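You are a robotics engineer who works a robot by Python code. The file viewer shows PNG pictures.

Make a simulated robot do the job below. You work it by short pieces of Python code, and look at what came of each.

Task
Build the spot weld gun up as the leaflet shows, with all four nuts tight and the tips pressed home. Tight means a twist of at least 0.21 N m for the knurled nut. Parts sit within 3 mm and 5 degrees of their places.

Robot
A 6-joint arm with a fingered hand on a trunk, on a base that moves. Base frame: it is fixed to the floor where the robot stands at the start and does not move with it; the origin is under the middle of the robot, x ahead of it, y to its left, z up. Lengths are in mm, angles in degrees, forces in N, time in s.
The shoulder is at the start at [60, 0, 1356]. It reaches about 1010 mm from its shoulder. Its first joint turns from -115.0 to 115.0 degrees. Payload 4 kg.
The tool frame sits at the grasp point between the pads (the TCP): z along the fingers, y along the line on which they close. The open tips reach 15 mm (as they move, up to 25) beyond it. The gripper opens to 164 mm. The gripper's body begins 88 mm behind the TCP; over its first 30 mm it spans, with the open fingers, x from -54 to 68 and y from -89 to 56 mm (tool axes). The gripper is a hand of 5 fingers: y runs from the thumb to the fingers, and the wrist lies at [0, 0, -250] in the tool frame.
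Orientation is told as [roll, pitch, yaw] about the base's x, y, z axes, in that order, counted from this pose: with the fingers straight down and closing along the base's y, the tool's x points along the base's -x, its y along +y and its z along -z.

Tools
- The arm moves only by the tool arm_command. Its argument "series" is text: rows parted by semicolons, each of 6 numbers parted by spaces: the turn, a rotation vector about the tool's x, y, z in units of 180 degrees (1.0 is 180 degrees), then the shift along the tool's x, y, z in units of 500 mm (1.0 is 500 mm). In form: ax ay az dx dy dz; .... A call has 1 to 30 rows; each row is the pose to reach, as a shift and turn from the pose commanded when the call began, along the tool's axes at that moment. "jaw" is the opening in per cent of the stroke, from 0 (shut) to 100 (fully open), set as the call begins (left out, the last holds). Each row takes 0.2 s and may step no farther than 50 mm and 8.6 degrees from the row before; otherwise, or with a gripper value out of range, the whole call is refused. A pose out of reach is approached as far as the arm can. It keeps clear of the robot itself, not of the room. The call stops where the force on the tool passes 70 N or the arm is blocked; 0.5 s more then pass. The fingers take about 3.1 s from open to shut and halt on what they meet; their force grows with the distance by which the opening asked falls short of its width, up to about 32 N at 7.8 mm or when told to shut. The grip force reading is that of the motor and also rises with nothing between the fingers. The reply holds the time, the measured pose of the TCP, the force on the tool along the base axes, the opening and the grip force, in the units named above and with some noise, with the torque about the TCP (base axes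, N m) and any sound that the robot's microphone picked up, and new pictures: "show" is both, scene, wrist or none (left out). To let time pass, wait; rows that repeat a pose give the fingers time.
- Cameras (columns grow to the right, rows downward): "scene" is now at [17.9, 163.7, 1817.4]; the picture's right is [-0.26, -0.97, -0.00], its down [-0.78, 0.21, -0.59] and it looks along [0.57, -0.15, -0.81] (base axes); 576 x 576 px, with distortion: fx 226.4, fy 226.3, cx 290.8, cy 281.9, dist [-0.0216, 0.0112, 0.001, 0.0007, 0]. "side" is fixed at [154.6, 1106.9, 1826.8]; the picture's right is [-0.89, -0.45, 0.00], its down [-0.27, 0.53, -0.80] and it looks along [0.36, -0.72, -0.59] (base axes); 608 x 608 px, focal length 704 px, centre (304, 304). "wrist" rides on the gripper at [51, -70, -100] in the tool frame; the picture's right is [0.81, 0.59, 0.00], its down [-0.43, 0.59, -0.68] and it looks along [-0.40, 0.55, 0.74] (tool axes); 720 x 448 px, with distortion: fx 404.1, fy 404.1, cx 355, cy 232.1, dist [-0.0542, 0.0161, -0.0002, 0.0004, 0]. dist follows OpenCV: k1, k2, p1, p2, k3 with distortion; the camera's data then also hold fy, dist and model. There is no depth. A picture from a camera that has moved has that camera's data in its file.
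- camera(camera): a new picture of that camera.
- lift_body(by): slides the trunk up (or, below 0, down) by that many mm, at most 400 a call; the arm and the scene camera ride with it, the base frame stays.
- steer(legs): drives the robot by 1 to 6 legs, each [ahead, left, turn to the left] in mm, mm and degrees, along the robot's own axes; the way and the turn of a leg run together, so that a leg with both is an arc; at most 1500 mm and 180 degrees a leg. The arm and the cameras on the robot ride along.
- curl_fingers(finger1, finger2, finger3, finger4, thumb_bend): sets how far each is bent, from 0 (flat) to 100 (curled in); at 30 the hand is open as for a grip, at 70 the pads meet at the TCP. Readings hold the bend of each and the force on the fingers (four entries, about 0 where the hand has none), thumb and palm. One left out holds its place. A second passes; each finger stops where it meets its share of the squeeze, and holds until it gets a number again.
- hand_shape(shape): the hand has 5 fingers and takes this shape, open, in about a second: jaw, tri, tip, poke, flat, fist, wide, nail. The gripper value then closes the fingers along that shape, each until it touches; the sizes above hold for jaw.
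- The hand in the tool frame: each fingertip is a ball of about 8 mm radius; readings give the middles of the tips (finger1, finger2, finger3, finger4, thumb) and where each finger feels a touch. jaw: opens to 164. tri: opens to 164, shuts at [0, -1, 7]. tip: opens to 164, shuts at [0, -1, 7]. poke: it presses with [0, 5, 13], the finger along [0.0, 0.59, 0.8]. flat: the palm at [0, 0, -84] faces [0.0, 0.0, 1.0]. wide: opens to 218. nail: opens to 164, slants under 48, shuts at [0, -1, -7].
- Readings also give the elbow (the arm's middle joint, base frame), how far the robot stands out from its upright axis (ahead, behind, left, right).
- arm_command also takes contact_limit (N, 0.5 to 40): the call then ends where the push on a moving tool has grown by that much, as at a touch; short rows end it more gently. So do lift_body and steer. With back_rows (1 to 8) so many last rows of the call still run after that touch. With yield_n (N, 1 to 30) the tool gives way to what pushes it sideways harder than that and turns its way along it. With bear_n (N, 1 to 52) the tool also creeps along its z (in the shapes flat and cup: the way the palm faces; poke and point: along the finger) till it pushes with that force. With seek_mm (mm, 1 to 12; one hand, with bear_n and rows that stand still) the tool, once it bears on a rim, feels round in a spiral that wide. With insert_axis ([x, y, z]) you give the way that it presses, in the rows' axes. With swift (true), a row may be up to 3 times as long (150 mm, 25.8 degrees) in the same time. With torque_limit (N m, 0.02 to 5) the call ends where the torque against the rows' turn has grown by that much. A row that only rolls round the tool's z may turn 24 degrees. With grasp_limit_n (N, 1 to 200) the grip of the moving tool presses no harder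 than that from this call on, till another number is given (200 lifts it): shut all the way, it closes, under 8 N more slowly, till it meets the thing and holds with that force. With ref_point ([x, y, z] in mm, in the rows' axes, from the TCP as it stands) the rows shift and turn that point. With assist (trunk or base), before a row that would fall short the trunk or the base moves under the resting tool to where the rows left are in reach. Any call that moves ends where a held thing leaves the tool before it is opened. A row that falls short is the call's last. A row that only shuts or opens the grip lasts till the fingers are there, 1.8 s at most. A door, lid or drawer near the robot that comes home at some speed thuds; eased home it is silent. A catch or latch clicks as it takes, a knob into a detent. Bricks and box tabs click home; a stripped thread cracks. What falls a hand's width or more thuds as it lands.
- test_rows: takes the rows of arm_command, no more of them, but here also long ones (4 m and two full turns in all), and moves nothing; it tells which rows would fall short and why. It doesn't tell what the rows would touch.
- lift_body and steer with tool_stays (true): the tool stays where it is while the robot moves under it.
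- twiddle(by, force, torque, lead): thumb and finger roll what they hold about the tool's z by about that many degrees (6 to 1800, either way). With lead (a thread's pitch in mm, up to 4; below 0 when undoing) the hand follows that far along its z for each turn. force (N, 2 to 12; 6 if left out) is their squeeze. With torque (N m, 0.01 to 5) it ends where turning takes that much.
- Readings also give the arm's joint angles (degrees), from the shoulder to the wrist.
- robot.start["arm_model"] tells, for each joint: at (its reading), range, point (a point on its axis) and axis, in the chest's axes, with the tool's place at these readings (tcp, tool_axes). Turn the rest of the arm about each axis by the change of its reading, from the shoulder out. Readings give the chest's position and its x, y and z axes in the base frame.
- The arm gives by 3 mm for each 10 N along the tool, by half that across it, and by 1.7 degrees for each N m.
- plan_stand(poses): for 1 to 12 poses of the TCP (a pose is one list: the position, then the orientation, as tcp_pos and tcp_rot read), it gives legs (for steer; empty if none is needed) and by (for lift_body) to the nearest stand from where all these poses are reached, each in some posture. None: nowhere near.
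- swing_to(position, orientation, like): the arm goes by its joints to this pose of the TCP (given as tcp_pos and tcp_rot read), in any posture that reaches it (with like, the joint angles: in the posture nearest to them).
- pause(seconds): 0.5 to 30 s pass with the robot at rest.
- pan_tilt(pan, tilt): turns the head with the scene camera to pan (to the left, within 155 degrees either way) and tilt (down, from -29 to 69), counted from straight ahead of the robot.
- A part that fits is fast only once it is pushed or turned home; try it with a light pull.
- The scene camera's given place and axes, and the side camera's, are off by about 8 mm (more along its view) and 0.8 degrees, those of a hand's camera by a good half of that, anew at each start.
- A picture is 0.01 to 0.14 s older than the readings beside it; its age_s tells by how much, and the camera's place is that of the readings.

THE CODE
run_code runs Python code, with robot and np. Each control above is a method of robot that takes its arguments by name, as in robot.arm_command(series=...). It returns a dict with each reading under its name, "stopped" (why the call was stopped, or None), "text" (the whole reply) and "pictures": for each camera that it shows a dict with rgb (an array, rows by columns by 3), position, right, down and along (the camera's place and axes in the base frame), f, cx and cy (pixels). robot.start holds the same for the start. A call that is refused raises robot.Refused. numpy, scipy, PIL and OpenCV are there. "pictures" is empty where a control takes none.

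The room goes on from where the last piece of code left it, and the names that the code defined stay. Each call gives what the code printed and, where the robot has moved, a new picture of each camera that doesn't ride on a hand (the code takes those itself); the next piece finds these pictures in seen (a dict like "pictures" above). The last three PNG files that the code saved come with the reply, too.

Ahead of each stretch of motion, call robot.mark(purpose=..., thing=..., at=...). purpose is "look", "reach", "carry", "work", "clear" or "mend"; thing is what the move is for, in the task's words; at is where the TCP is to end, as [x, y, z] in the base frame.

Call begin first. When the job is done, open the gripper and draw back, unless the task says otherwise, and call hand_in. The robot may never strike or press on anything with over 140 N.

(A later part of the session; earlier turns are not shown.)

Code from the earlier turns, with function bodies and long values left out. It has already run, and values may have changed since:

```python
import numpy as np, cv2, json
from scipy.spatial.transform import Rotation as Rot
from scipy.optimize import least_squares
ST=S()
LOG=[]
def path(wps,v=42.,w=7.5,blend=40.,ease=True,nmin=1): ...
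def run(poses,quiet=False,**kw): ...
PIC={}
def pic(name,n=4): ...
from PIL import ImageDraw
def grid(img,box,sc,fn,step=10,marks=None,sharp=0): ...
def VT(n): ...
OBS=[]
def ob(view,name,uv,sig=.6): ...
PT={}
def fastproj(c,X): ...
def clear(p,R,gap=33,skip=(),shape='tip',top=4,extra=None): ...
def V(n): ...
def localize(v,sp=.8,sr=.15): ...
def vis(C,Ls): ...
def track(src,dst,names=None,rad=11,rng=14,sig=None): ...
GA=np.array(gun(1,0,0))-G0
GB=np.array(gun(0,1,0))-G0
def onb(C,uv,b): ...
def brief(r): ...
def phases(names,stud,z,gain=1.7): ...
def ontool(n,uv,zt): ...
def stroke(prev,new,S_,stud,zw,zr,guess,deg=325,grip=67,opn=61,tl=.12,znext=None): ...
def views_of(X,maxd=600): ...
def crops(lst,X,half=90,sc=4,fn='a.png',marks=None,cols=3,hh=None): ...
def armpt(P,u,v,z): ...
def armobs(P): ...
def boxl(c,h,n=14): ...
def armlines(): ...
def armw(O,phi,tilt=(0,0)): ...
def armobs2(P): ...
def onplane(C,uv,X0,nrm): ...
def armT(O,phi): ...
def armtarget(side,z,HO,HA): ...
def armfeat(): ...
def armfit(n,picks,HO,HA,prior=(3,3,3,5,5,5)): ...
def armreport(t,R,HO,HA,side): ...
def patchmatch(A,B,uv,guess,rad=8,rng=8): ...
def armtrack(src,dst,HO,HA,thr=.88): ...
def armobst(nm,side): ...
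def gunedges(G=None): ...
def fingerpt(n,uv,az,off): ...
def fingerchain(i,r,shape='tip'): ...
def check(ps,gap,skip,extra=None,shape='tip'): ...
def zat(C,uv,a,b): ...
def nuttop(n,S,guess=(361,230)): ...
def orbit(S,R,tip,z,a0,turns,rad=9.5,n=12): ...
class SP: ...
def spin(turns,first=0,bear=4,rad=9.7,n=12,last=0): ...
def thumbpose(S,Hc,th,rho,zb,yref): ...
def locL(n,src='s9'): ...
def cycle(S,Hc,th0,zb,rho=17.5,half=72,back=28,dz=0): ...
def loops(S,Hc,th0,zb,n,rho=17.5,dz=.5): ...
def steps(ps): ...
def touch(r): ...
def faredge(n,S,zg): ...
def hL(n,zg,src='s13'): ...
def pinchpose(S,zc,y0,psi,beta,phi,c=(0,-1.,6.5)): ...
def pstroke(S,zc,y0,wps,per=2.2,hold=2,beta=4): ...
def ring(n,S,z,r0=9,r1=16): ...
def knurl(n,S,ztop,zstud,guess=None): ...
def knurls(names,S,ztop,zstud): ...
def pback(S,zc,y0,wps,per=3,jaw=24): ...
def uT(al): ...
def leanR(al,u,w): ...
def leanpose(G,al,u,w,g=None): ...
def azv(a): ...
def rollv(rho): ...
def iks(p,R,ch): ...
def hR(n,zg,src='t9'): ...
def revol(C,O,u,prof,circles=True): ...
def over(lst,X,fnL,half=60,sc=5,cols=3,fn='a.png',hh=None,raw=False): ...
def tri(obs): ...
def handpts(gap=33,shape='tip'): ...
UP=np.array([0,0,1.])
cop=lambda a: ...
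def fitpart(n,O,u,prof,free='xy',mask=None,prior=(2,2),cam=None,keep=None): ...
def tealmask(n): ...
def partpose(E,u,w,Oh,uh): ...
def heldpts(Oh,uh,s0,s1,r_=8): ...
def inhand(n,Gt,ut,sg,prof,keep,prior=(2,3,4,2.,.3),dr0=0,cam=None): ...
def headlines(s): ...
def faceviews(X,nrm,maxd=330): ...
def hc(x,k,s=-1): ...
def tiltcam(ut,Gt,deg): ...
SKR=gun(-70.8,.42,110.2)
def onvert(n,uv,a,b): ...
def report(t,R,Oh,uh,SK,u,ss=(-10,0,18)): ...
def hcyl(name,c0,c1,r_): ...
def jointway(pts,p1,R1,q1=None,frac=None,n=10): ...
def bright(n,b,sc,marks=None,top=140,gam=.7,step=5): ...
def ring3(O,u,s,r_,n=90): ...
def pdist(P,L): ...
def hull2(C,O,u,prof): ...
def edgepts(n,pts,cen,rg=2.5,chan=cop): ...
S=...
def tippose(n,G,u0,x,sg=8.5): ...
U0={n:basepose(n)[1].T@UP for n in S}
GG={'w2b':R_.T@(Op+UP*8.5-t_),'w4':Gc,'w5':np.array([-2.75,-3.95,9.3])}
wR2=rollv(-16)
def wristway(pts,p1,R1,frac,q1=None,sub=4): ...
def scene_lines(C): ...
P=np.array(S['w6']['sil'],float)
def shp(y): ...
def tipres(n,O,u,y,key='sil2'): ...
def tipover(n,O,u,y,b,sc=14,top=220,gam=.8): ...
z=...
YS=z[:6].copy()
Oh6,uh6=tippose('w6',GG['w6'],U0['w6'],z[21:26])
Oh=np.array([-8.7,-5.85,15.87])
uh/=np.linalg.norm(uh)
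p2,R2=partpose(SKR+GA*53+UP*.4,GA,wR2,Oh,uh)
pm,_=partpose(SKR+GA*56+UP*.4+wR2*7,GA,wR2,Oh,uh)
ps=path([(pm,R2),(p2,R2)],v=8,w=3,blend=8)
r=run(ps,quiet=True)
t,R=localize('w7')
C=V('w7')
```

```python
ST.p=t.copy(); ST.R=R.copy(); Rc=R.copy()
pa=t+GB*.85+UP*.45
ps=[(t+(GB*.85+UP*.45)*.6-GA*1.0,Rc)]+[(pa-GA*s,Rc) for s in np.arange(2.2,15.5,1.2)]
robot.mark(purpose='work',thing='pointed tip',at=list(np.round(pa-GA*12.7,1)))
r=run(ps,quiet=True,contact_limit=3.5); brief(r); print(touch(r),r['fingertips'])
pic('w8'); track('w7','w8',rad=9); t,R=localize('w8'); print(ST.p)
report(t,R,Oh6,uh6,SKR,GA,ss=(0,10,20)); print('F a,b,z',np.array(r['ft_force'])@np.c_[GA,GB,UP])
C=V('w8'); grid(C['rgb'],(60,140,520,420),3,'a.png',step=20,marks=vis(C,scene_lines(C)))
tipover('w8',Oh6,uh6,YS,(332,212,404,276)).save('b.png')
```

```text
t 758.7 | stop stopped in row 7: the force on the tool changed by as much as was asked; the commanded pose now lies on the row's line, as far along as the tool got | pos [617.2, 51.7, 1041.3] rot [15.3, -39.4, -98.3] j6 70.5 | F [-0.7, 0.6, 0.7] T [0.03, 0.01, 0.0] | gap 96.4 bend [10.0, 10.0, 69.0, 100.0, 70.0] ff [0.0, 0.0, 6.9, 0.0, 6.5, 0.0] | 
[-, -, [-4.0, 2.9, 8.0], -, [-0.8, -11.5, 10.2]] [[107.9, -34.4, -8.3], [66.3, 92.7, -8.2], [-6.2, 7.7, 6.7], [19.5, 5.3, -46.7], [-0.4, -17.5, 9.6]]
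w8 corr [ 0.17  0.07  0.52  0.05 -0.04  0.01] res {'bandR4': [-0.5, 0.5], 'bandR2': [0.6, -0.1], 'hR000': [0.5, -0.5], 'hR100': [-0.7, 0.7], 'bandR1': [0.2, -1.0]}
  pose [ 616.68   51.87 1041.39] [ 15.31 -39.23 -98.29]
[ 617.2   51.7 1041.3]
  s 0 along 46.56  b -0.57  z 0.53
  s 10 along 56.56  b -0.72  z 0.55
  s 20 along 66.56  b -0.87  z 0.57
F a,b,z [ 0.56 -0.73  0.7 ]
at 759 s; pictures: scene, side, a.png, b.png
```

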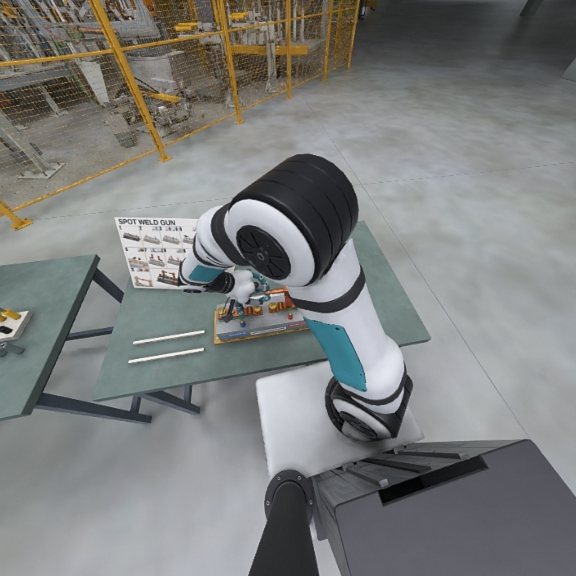

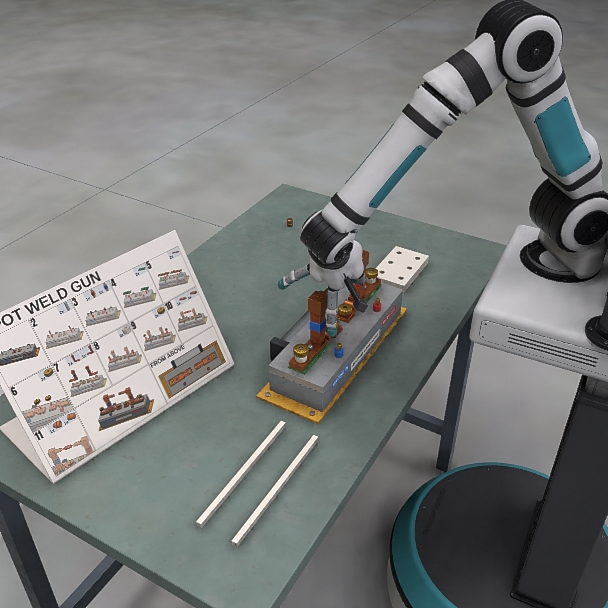

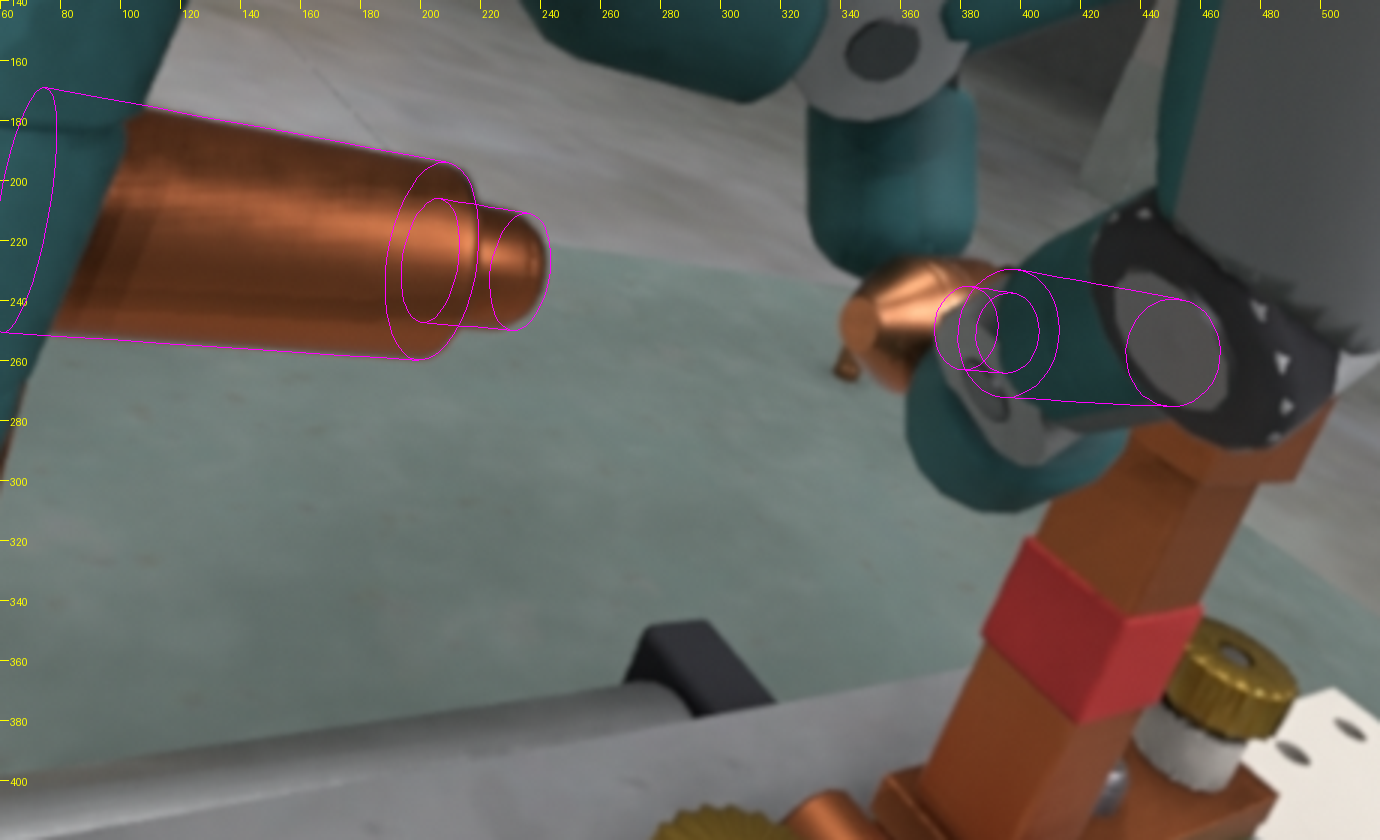

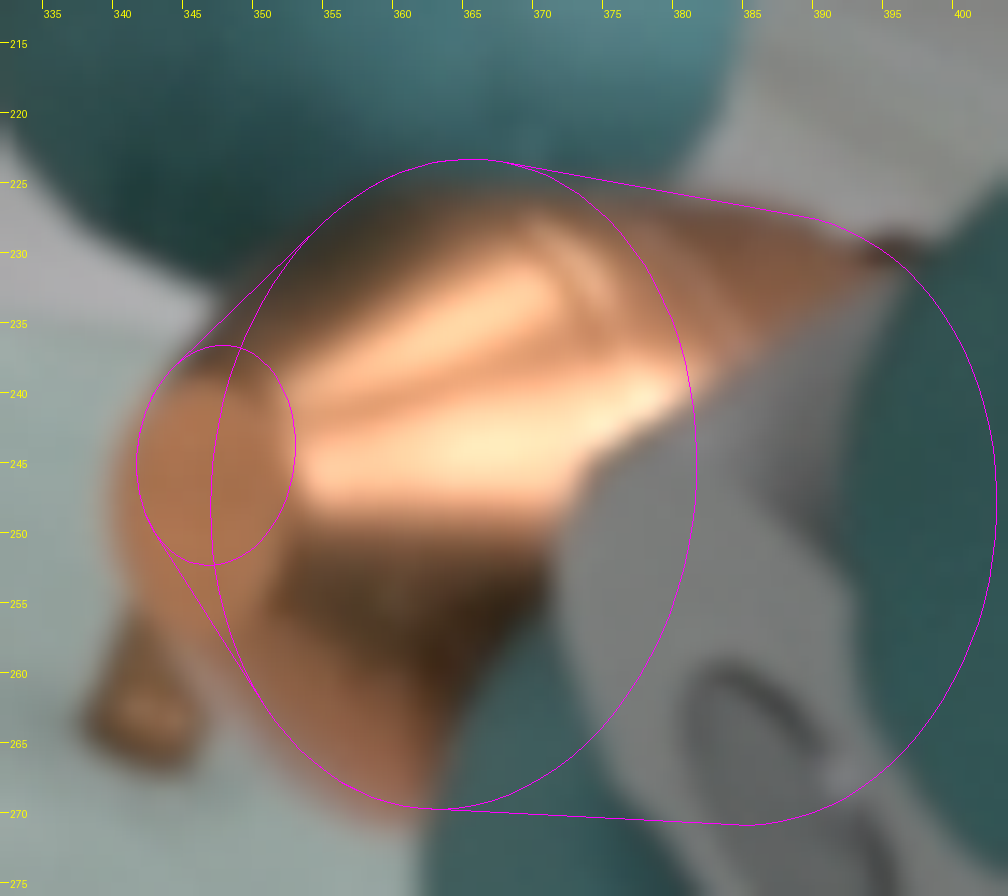

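```python
def fittip(n,G,u0,y,prior=(5,5,20,20,.7),keys=('sil','sil2')):
    P=np.array(S[n]['sil'],float); S[n]['sil2']=edgepts(n,P,P.mean(0),1.5); out=[]
    for key in keys:
        s_=least_squares(lambda x:np.r_[tipres(n,*tippose(n,G,u0,x),y,key),x/np.array(prior)],np.zeros(5),loss='soft_l1'); O,u=tippose(n,G,u0,s_.x); out.append((O,u))
        print(n,key,s_.x,'rms',np.sqrt(np.mean(s_.fun**2)).round(2),O,u)
    u=np.mean([o[1] for o in out],0); return np.mean([o[0] for o in out],0),u/np.linalg.norm(u)
S['w8']=dict(sil=[(360,271.3),(356,269.5),(352,266.3),(347,261),(342,255),(339.6,248),(340.8,242.5),(344,238.5),(348,234),(353,229),(358,226),(364,224.6),(370,224.8),(377,225.6),(384,226.3),(388,227.3),(391.5,229)],gr=[(370,227.5),(373.5,231),(375.5,235.5)],top=[(349,239.3),(351.6,243),(352,249),(350.6,254),(347,257.3)])
O8,u8=fittip('w8',Oh6+uh6*8.5+uh6*.8,uh6,YS)
report(t,R,O8,u8,SKR,GA,ss=(0,10,20))
tipover('w8',O8,u8,YS,(332,212,404,276)).save('b.png')
```

```text
w8 sil [ 0.38  0.19  3.78 -1.8   0.25] rms 0.9 [-7.85 -5.19 15.58] [ 0.79  0.01 -0.61]
w8 sil2 [ 0.47  0.01  3.99 -0.78  0.46] rms 0.94 [-8.08 -5.35 15.72] [ 0.8   0.02 -0.6 ]
  s 0 along 47.19  b -0.06  z 0.48
  s 10 along 57.16  b -0.67  z -0.05
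  s 20 along 67.13  b -1.28  z -0.57
at 759 s; pictures: b.png
```

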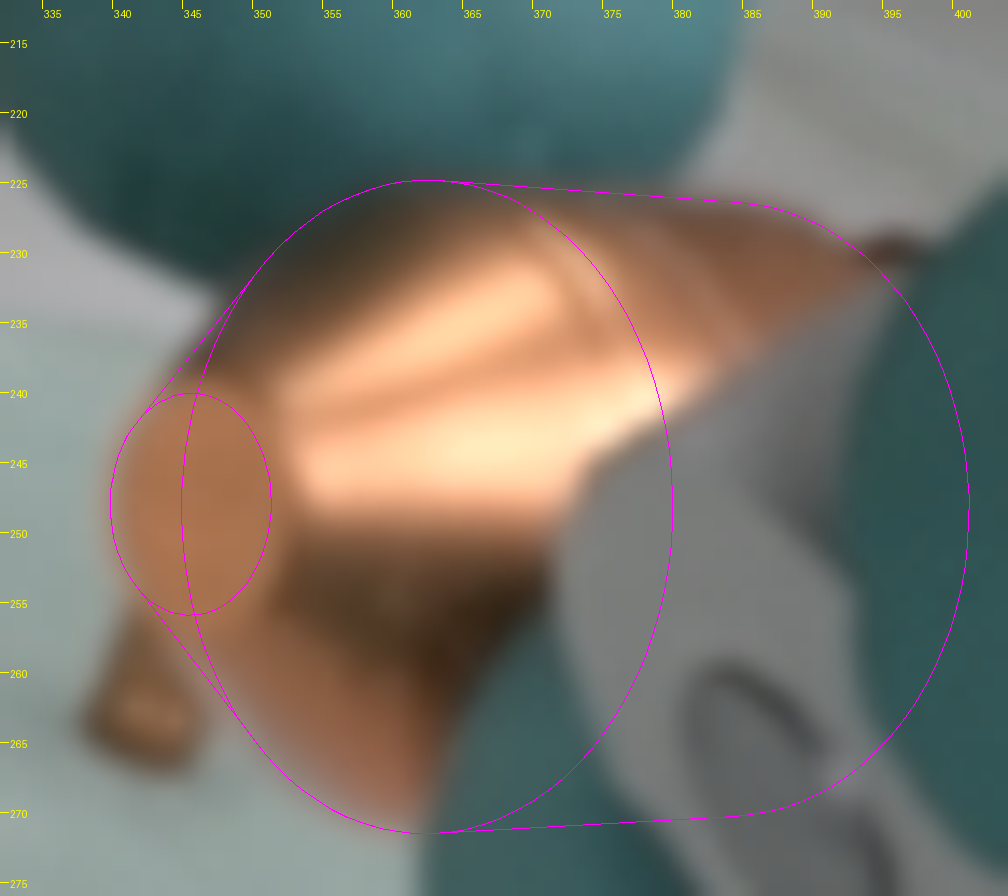

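```python
r=robot.pause(seconds=0.6); brief(r); print(np.array(r['mean force'] if 'mean force' in r else r['ft_force'])@np.c_[GA,GB,UP], touch(r))
v=(t+R@O8)-V('w8')['position']; v/=np.linalg.norm(v); print('view',v@np.c_[GA,GB,UP])
for rr in LOG[-60:]:
    if 'mean force' in rr and rr['t']>690: print(rr['t'],rr['tcp_rot'],rr['mean force'])
```

```text
t 759.3 | stop None | pos [617.2, 51.8, 1041.3] rot [15.3, -39.4, -98.3] j6 70.5 | F [0.07, 0.66, 0.43] T [0.0, -0.01, 0.01] | gap 96.4 bend [10.0, 10.0, 69.0, 100.0, 70.0] ff [0.1, 0.0, 7.0, 0.0, 6.5, 0.1] | 
[0.66 0.03 0.43] [-, -, [-3.9, 2.4, 7.0], -, [0.0, -12.4, 10.5]]
view [-0.76  0.6  -0.24]
706.0 [3.7, -37.5, -82.9] [-0.65, 5.27, -0.85]
706.9 [3.5, -37.8, -83.0] [-1.84, -3.42, 2.32]
733.8 [-4.1, -37.2, 103.8] [-0.29, -4.88, -0.59]
734.7 [-4.3, -37.3, 104.0] [0.83, 2.15, -0.4]
at 759 s; pictures: scene, side
```

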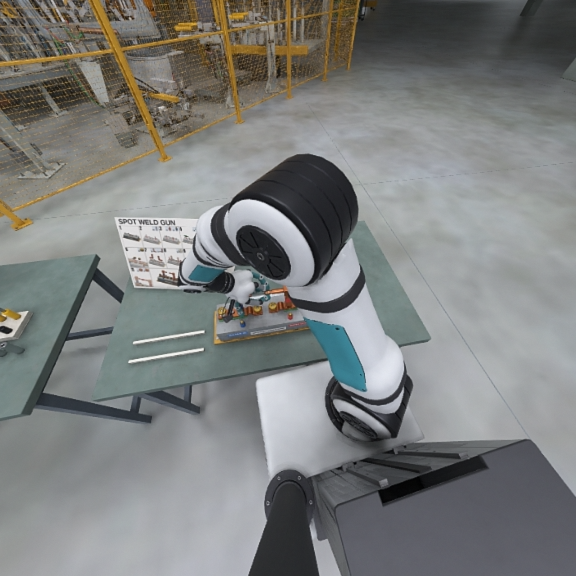

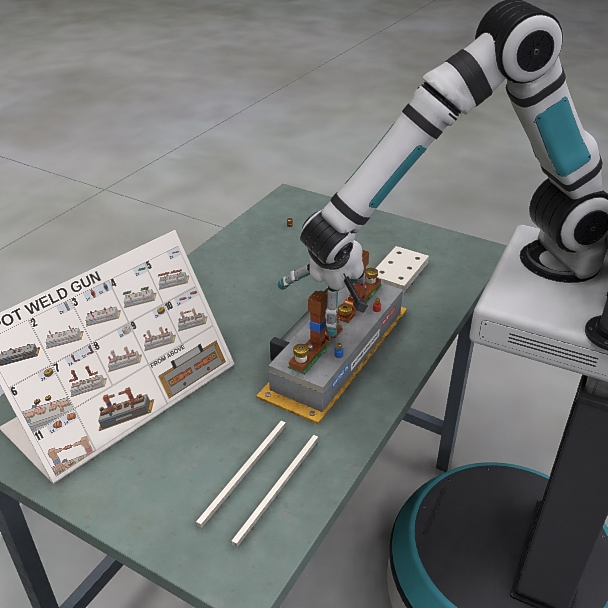

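```python
ST.p=t.copy(); ST.R=R.copy()
E=t+R@O8; ub=R@u8; tgt=GA-GB*np.radians(2.6)-UP*np.radians(.3); tgt/=np.linalg.norm(tgt)
rv=np.cross(ub,tgt); Rn=Rot.from_rotvec(rv).as_matrix()@R; print(np.degrees(np.linalg.norm(rv)))
def at(Ep,Rr): return (Ep-Rr@O8,Rr)
Rh=Rot.from_rotvec(rv/2).as_matrix()@R
E1=E+UP*.8+GB*.0
ps=[at(E+UP*.4+GA*.3,Rh),at(E1+GA*.2,Rn)]+[at(E1-GA*s,Rn) for s in np.arange(.6,10,1.)]
check(ps,12,('shankR',),shape='two')
robot.mark(purpose='work',thing='pointed tip',at=list(np.round(ps[-2][0],1)))
r=run(ps,quiet=True,contact_limit=3.); brief(r); print(touch(r),r['fingertips'])
pic('w9'); track('w8','w9',rad=9); t,R=localize('w9'); print(ST.p)
report(t,R,O8,u8,SKR,GA,ss=(0,10,20)); print('F a,b,z',np.array(r['ft_force'])@np.c_[GA,GB,UP])
C=V('w9'); grid(C['rgb'],(60,140,520,420),3,'a.png',step=20,marks=vis(C,scene_lines(C)))
tipover('w9',O8,u8,YS,(332,212,404,276)).save('b.png')
```

```text
2.8483033652792806
12 rows [(2.0, 'aLhead', 'f1', 1), (3.9, 'aLpost', 'f1', 1), (10.5, 'shankL', 'f1', 11), (15.8, 'fitBg2', 'f1', 0)] | ik True min [-42.  20.   0. 118. -39.  65.  70.] max [-41.  22.   0. 120. -38.  67.  70.]
t 761.0 | stop stopped in row 6: the force on the tool changed by as much as was asked; the commanded pose now lies on the row's line, as far along as the tool got | pos [615.3, 51.2, 1042.8] rot [14.9, -36.5, -98.7] j6 69.8 | F [0.6, 1.2, -0.1] T [-0.02, 0.0, 0.01] | gap 96.4 bend [10.0, 10.0, 70.0, 100.0, 70.0] ff [0.0, 0.1, 6.6, 0.0, 6.5, 0.0] | 
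[-, -, [-4.4, 2.4, 8.7], -, [0.0, -11.9, 9.5]] [[107.9, -34.4, -8.3], [66.3, 92.7, -8.2], [-6.2, 7.7, 6.7], [19.5, 5.3, -46.7], [-0.4, -17.5, 9.6]]
lost hR000 0.88
w9 corr [ 0.32 -0.05  0.29  0.01 -0.05  0.01] res {'bandR4': [-0.6, 0.5], 'bandR2': [0.5, 0.4], 'hR100': [-0.8, 0.0], 'bandR1': [1.8, -4.6]}
  pose [ 616.74   50.88 1042.91] [ 14.93 -36.52 -98.75]
[ 615.3   51.2 1042.8]
  s 0 along 46.62  b -0.14  z 1.23
  s 10 along 56.61  b -0.64  z 1.18
  s 20 along 66.59  b -1.13  z 1.13
F a,b,z [ 1.23  0.53 -0.1 ]
at 761 s; pictures: scene, side, a.png, b.png
```

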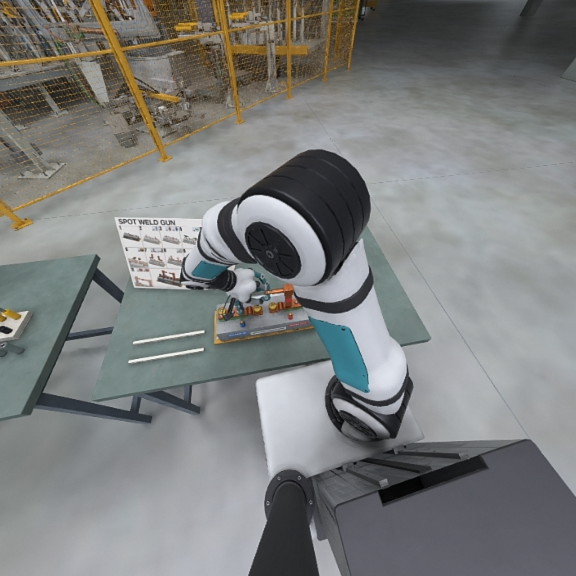

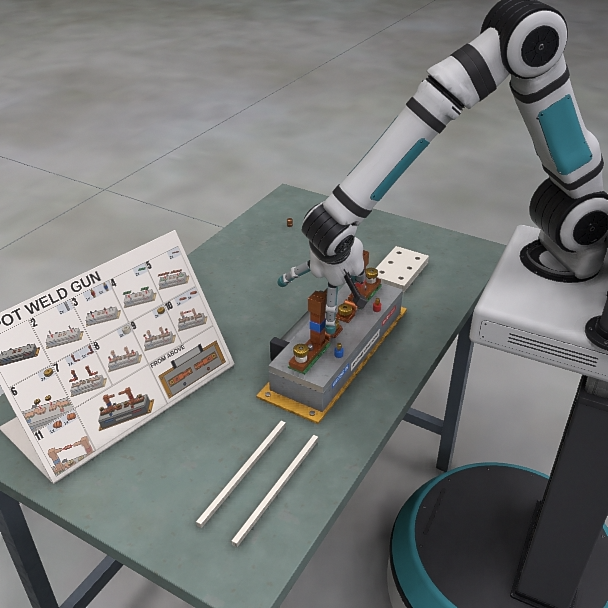

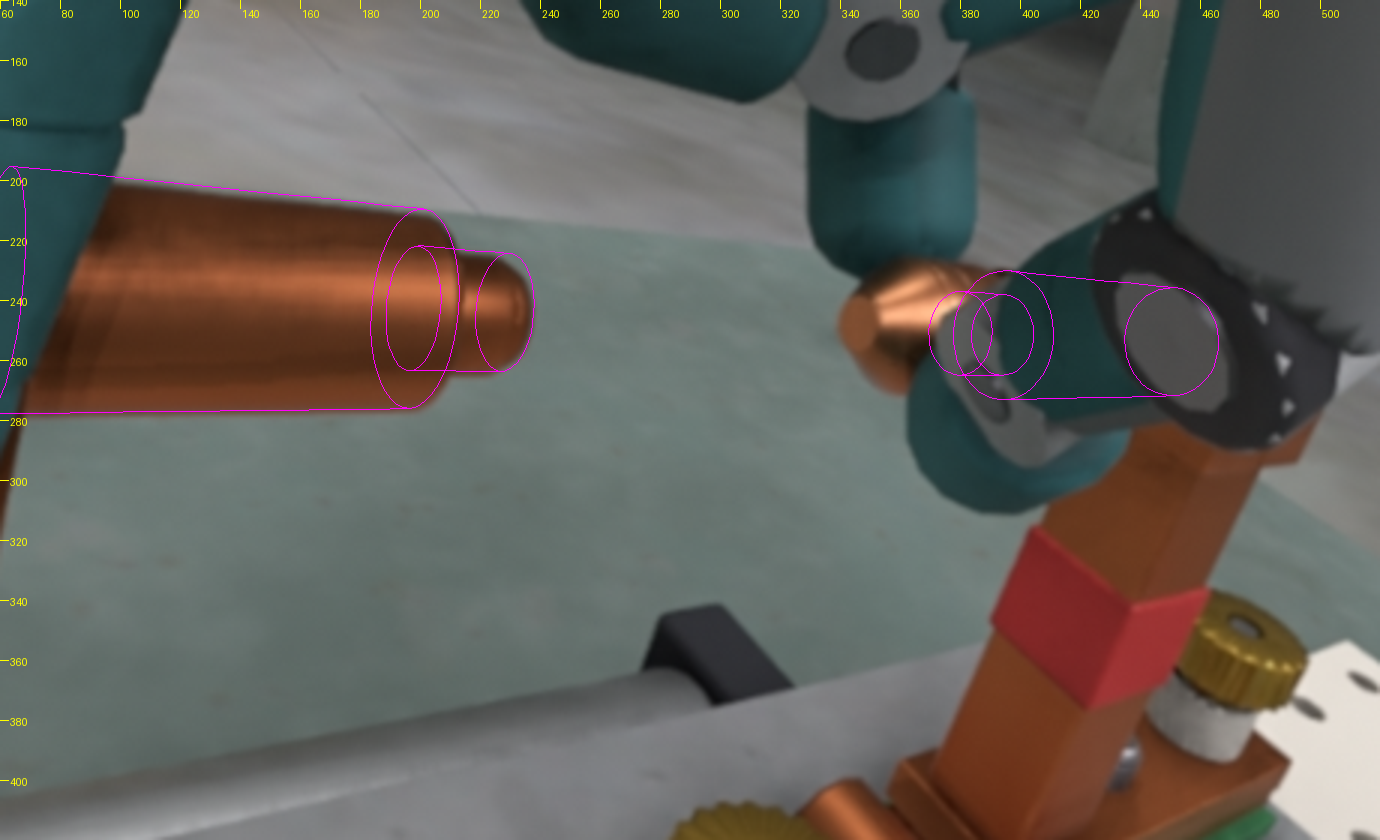

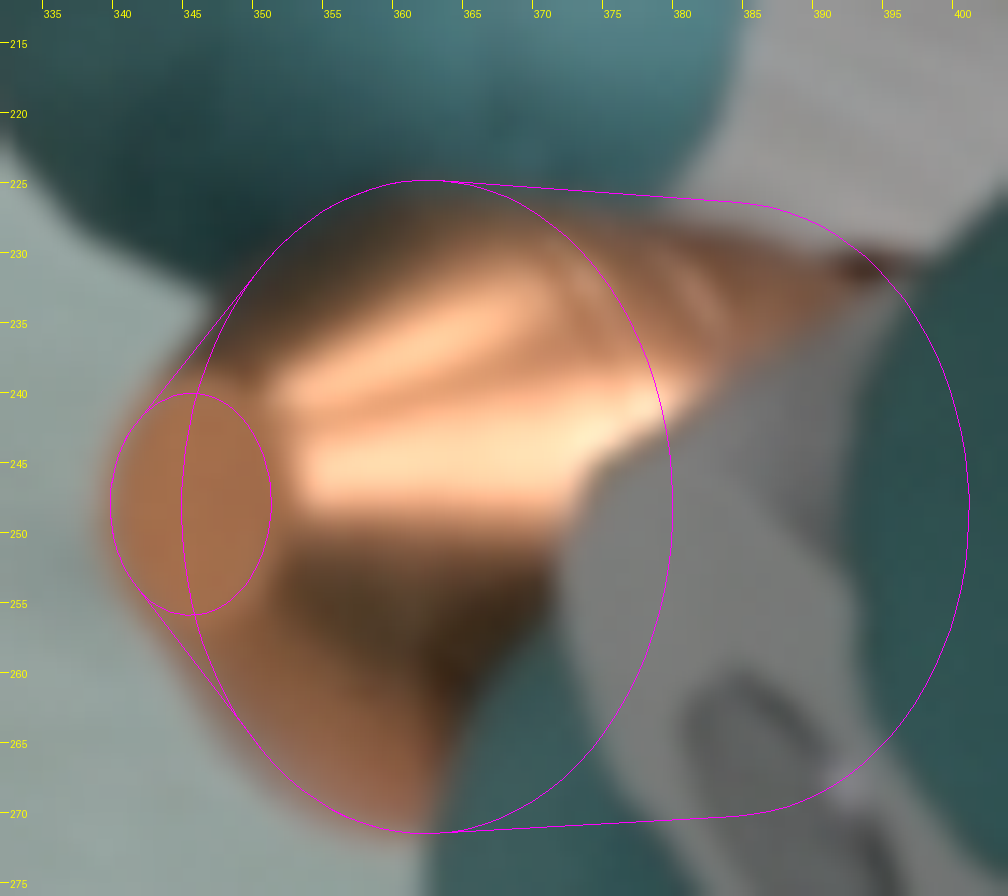

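```python
S['w9']=dict(sil=[(360,272.5),(356,271.3),(352,268.5),(347,262.5),(342,256),(338.7,248),(340,242.5),(343.5,238.5),(348,233),(353,228.7),(358,226.2),(364,225.3),(370,226),(377,227.3),(384,228.5),(388,229.7)],gr=[(371,229),(374,232.5),(375.8,237)],top=[(348.5,239),(351.3,243),(351.8,249),(350.3,254),(346.5,257.3)])
O9,u9=fittip('w9',O8+u8*8.5,u8,YS)
OBS[:]=[o for o in OBS if (o[0],o[1])!=('w9','bandR1')]
for n in ('w7','w8','w9'):
    C=V(n); print(n,{k:fastproj(C,PT[k])[0].round(1).tolist() for k in ('bandR1','bandR3','studR2','hL001')})
t,R=localize('w9')
report(t,R,O9,u9,SKR,GA,ss=(0,10,20))
tipover('w9',O9,u9,YS,(332,212,404,276)).save('b.png')
bright('w9',(380,270,510,410),7,top=200,gam=.75,step=10).save('a.png')
bright('w9',(170,200,260,290),10,top=200,gam=.75,step=10).save('c.png')
for rr in LOG[-60:]:
    if 700<rr['t']<736: print(rr['t'],rr['tcp_pos'],rr['ft_force'],rr.get('heard'),str(rr['stopped'])[:30])
```

```text
w9 sil [ 0.29  0.53 -2.06 -2.56 -0.07] rms 0.94 [-7.08 -5.07 16.14] [ 0.76 -0.   -0.65]
w9 sil2 [ 0.31  0.44 -2.02 -2.2   0.36] rms 0.69 [-7.32 -4.95 16.47] [ 0.77  0.   -0.64]
w7 {'bandR1': [409.8, 316.9], 'bandR3': [466.2, 340.0], 'studR2': [475.9, 357.5], 'hL001': [134.9, 166.6]}
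w8 {'bandR1': [402.6, 318.8], 'bandR3': [460.3, 342.3], 'studR2': [471.4, 359.6], 'hL001': [95.6, 163.0]}
w9 {'bandR1': [404.4, 314.9], 'bandR3': [462.5, 336.2], 'studR2': [474.8, 350.4], 'hL001': [82.0, 194.6]}
w9 corr [0.37 0.12 0.08 0.   0.01 0.04] res {'bandR4': [-0.3, 0.1], 'bandR2': [0.9, 0.0], 'hR100': [-0.4, -0.2]}
  pose [ 616.78   51.05 1042.7 ] [ 14.85 -36.54 -98.68]
  s 0 along 47.02  b 0.34  z 0.12
  s 10 along 56.99  b -0.37  z 0.57
  s 20 along 66.95  b -1.08  z 1.03
700.9 [611.1, 29.2, 1037.8] [-0.5, -0.9, -0.4] None None
705.2 [611.8, 10.3, 1037.8] [1.0, -0.2, 1.2] snap stopped in row 17: the force o
706.0 [611.2, 9.2, 1038.4] [-0.7, 6.1, -0.6] None None
706.9 [611.7, 11.5, 1037.2] [-1.7, -3.6, 3.4] None None
709.4 [602.6, 18.2, 1080.8] [0.2, -0.7, 0.3] None None
713.8 [629.6, -237.0, 922.9] [-0.4, 0.3, 0.4] None None
715.5 [629.3, -235.3, 892.9] [0.8, 0.4, 0.3] None None
718.9 [630.3, -235.0, 932.4] [0.0, -0.4, -1.1] None None
725.0 [622.1, 85.3, 1076.4] [0.2, -0.1, -0.9] None None
727.1 [618.3, 91.6, 1036.1] [-0.4, 0.4, -0.6] None None
728.9 [618.7, 98.4, 1036.9] [1.2, -1.8, -0.5] None stopped in row 6: the force on
733.1 [619.4, 111.5, 1037.9] [0.6, -2.4, -1.0] snap stopped in row 18: the force o
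733.8 [621.2, 112.2, 1037.5] [-1.3, -5.5, -0.6] None None
734.7 [619.5, 110.6, 1038.2] [1.1, 1.8, -1.7] None None
at 761 s; pictures: b.png, a.png, c.png
```

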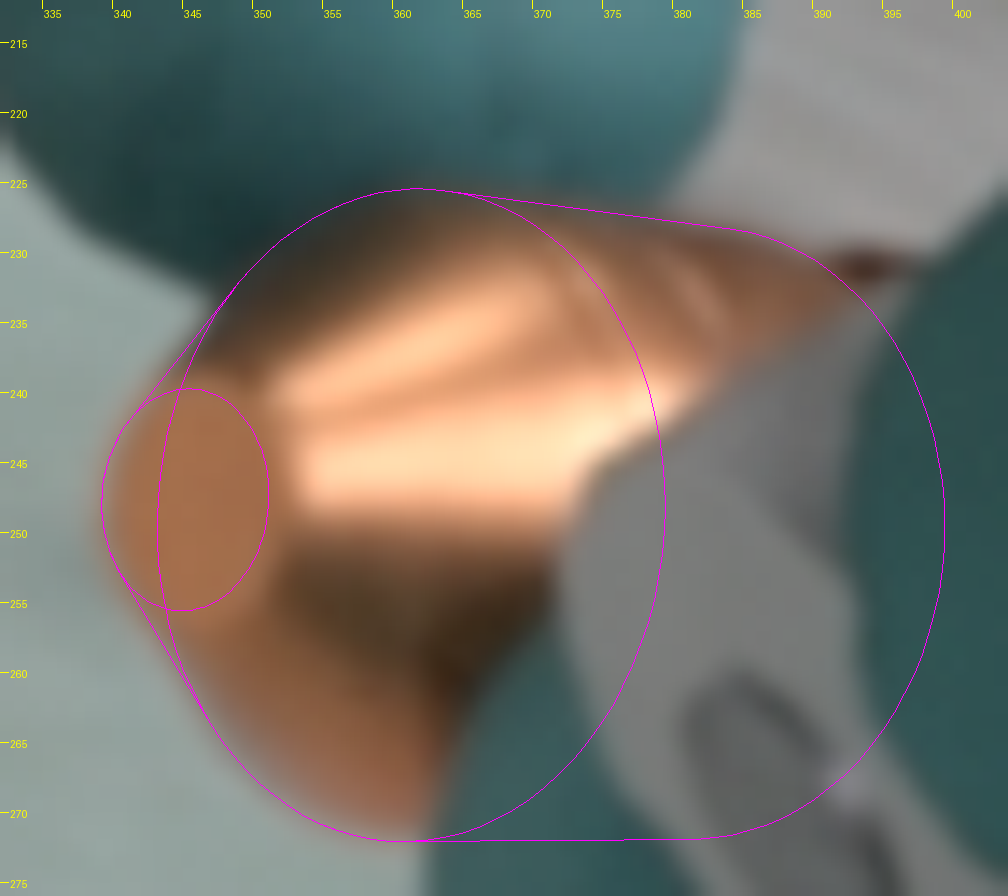

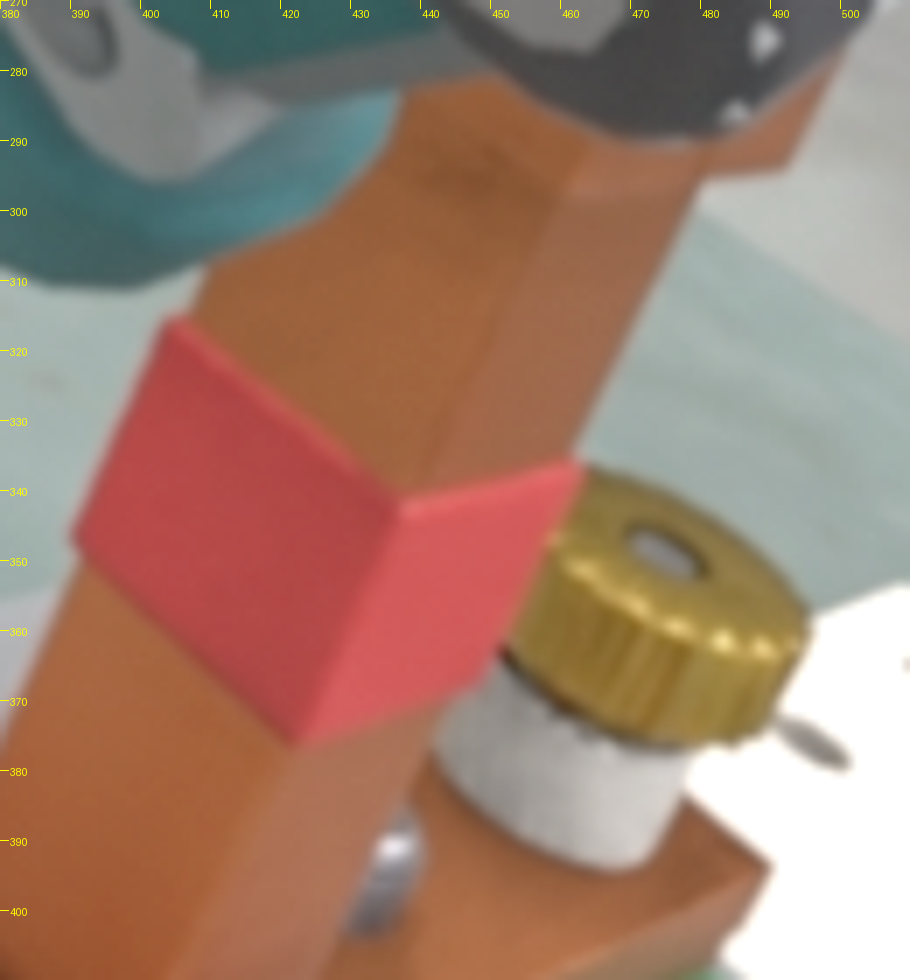

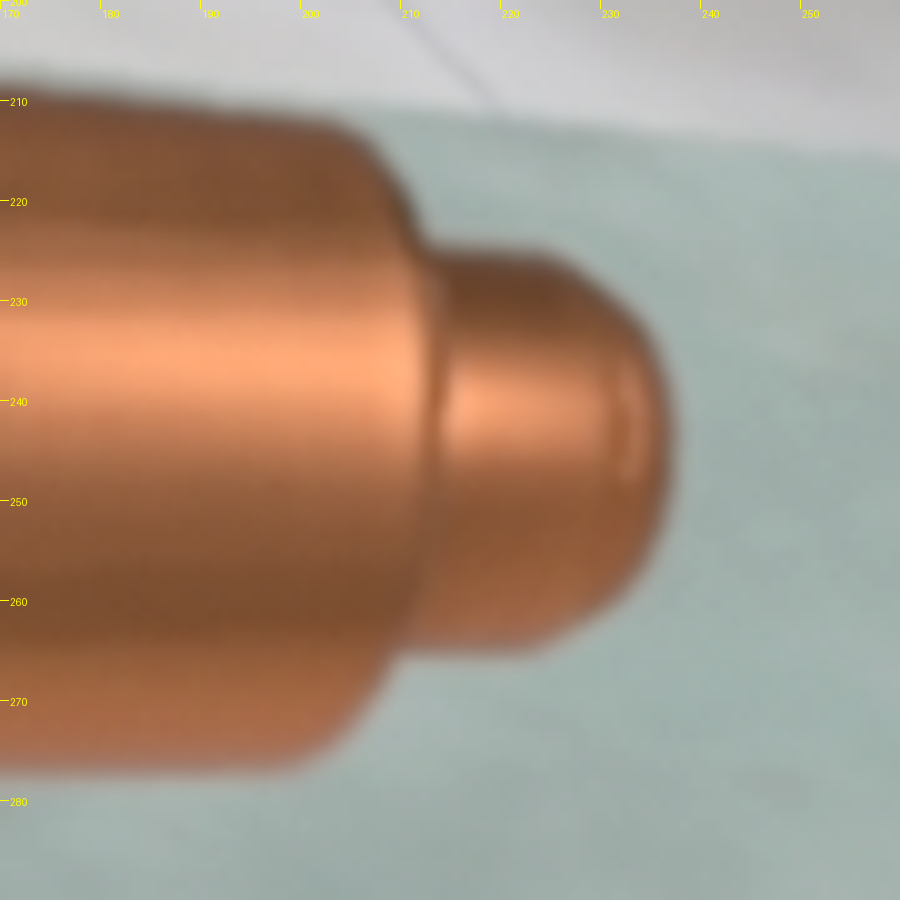

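```python
ST.p=t.copy(); ST.R=R.copy(); Rc=R.copy()
d=-GB*1.15+UP*.35
ps=[(t+GA*1.2+d*.3,Rc),(t+GA*1.2+d,Rc)]+[(t+d-GA*s,Rc) for s in np.arange(-.4,9.5,.9)]
check(ps,12,('shankR',),shape='two')
robot.mark(purpose='work',thing='pointed tip',at=list(np.round(t+d-GA*7.5,1)))
r=run(ps,quiet=True,contact_limit=3.5); brief(r); print(touch(r),r['fingertips'])
for k,uv in dict(bandR1=(405,314.3),bandR3=(463,335.6),studR2=(475.2,349.4)).items(): ob('w9',k,np.array(uv))
localize('w9')
pic('w10'); track('w9','w10',rad=9,rng=8); t,R=localize('w10'); print(ST.p)
report(t,R,O9,u9,SKR,GA,ss=(0,10,20)); print('F a,b,z',np.array(r['ft_force'])@np.c_[GA,GB,UP])
C=V('w10'); grid(C['rgb'],(60,140,520,420),3,'a.png',step=20,marks=vis(C,scene_lines(C)))
tipover('w10',O9,u9,YS,(332,212,404,276)).save('b.png')
```

```text
13 rows [(2.6, 'aLhead', 'f1', 0), (4.5, 'aLpost', 'f1', 0), (12.2, 'shankL', 'f1', 12), (19.3, 'fitBg2', 'f1', 1)] | ik True min [-42.  20.   0. 119. -39.  65.  70.] max [-41.  21.   0. 120. -38.  66.  70.]
t 763.0 | stop stopped in row 8: the force on the tool changed by as much as was asked; the commanded pose now lies on the row's line, as far along as the tool got | pos [615.7, 49.4, 1044.2] rot [14.9, -36.5, -98.7] j6 69.8 | F [0.3, 1.1, 1.2] T [0.0, -0.04, 0.03] | gap 96.4 bend [10.0, 10.0, 70.0, 100.0, 70.0] ff [0.0, 0.1, 7.0, 0.1, 5.9, 0.0] | 
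[-, -, [-3.9, 2.6, 8.6], -, [0.0, -12.1, 9.9]] [[107.9, -34.4, -8.3], [66.3, 92.7, -8.2], [-4.6, 8.5, 5.7], [19.5, 5.3, -46.7], [-0.4, -17.5, 9.6]]
w9 corr [0.39 0.14 0.07 0.05 0.03 0.01] res {'bandR4': [-0.2, -0.1], 'bandR2': [0.9, -0.1], 'hR100': [-0.4, -0.4], 'bandR1': [-0.2, 0.1], 'bandR3': [-0.1, 0.1], 'studR2': [-0.0, 0.5]}
  pose [ 616.81   51.07 1042.7 ] [ 14.82 -36.5  -98.68]
w10 corr [ 0.4   0.08 -0.4   0.08  0.03  0.02] res {'bandR4': [0.0, 0.0], 'bandR2': [0.9, -0.0], 'hR100': [-1.1, -0.2], 'bandR1': [-0.0, -0.3], 'bandR3': [-0.1, 0.2], 'studR2': [0.0, 0.5]}
  pose [ 615.87   50.63 1043.1 ] [ 14.86 -36.47 -98.69]
[ 615.7   49.4 1044.2]
  s 0 along 46.56  b -0.55  z 0.49
  s 10 along 56.53  b -1.25  z 0.96
  s 20 along 66.49  b -1.96  z 1.43
F a,b,z [1.12 0.24 1.2 ]
at 763 s; pictures: scene, side, a.png, b.png
```

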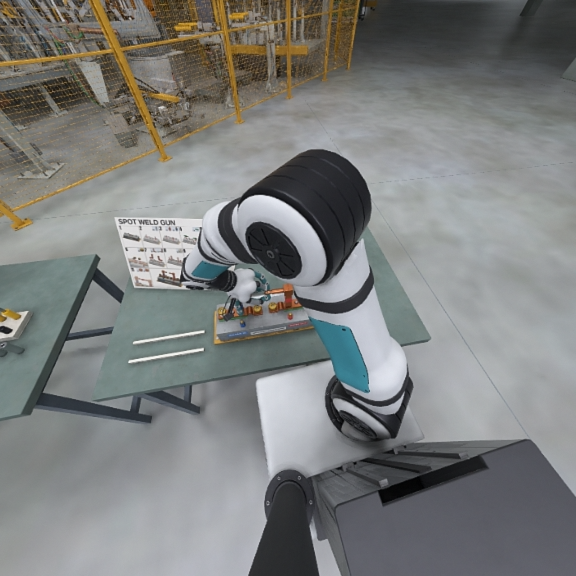

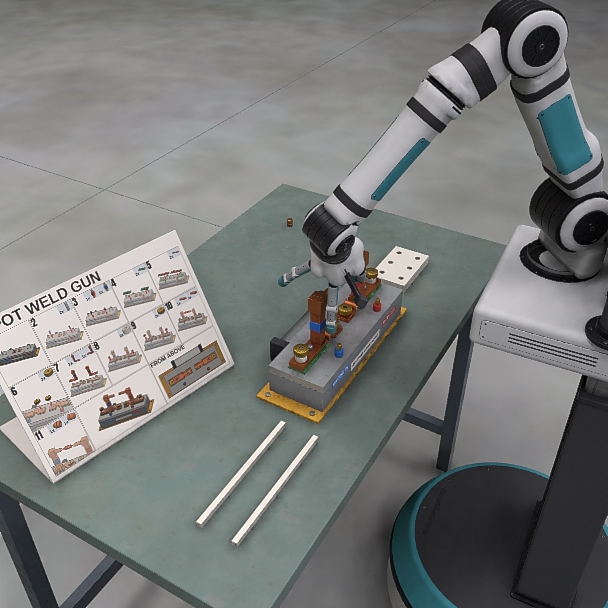

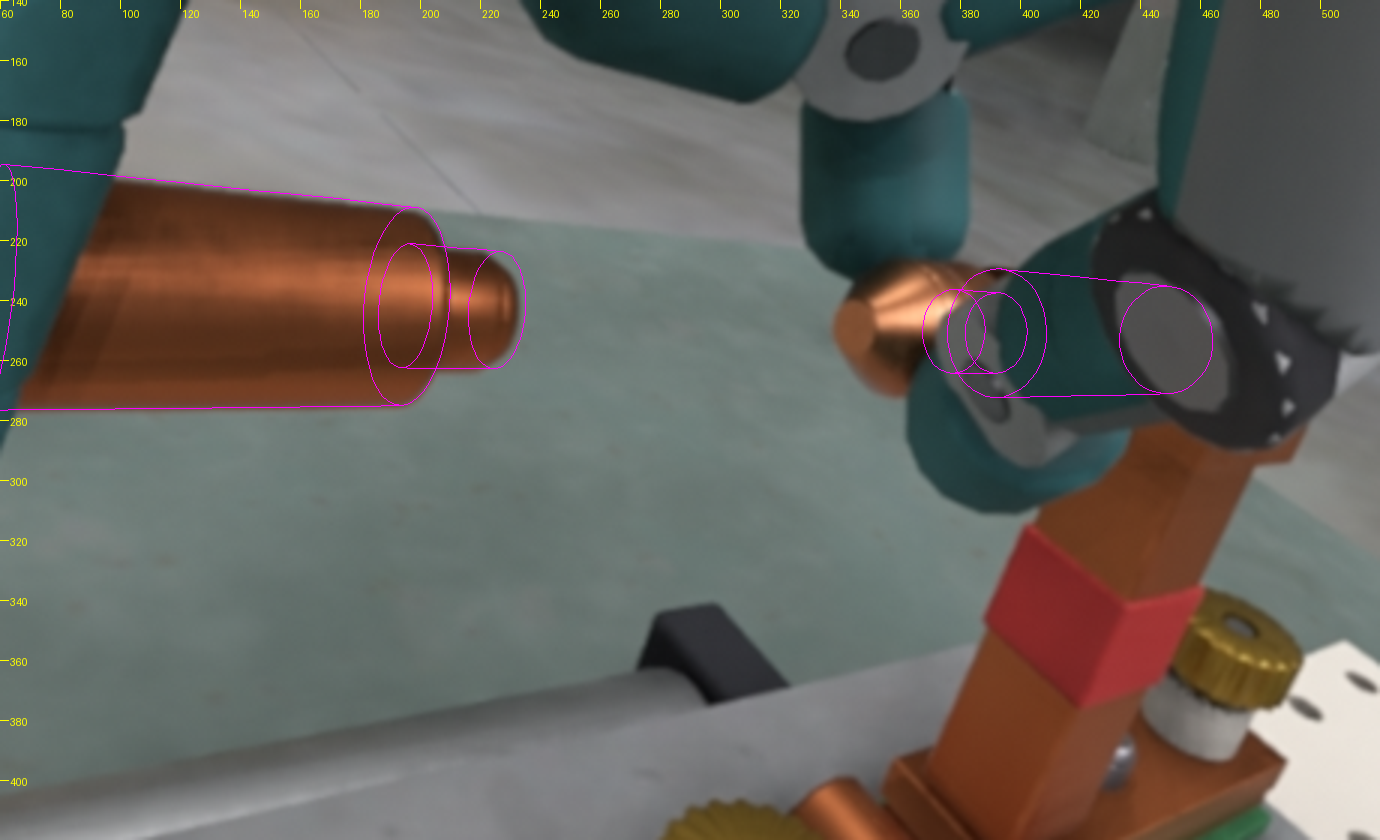

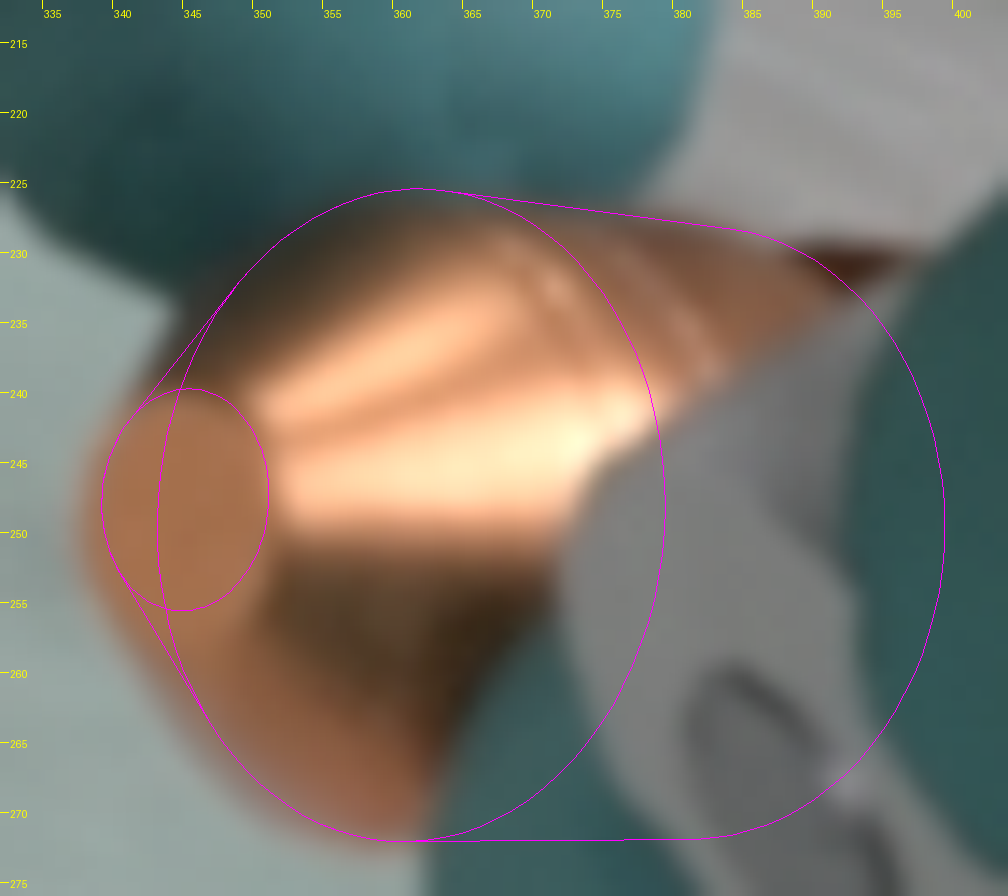

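```python
S['w10']=dict(sil=[(360,273),(356,272.3),(351,269.3),(346,263),(341,257),(337.3,249),(338.6,243.5),(342,239),(346,233.5),(351,229),(356,226.5),(362,225.5),(369,226),(376,227),(382,228),(386,229.3)],gr=[(368,228.5),(371.5,232),(374,237)],top=[(347,239.7),(350,244),(350.7,250),(349.3,255),(345.5,258.5)])
O10,u10=fittip('w10',O9+u9*9,u9,YS)
report(t,R,O10,u10,SKR,GA,ss=(0,10,20))
tipover('w10',O10,u10,YS,(332,212,404,276)).save('b.png')
print([k for k in PIC if 'leaf' in k.lower() or k.startswith('L')][:20])
import glob; print(sorted(glob.glob('*.png'))[:60])
```

```text
w10 sil [ 0.08  0.28  1.49 -1.4  -0.11] rms 1.09 [-6.55 -4.63 15.88] [ 0.77 -0.03 -0.64]
w10 sil2 [ 0.14  0.4   1.75 -2.16  0.3 ] rms 0.86 [-6.55 -4.28 16.26] [ 0.77 -0.05 -0.64]
  s 0 along 47.26  b -0.00  z 0.40
  s 10 along 57.19  b -1.11  z 0.74
  s 20 along 67.13  b -2.21  z 1.08
[]
['a.png', 'b.png', 'c.png', 'k8.png', 'side_now.png']
at 763 s; pictures: b.png
```

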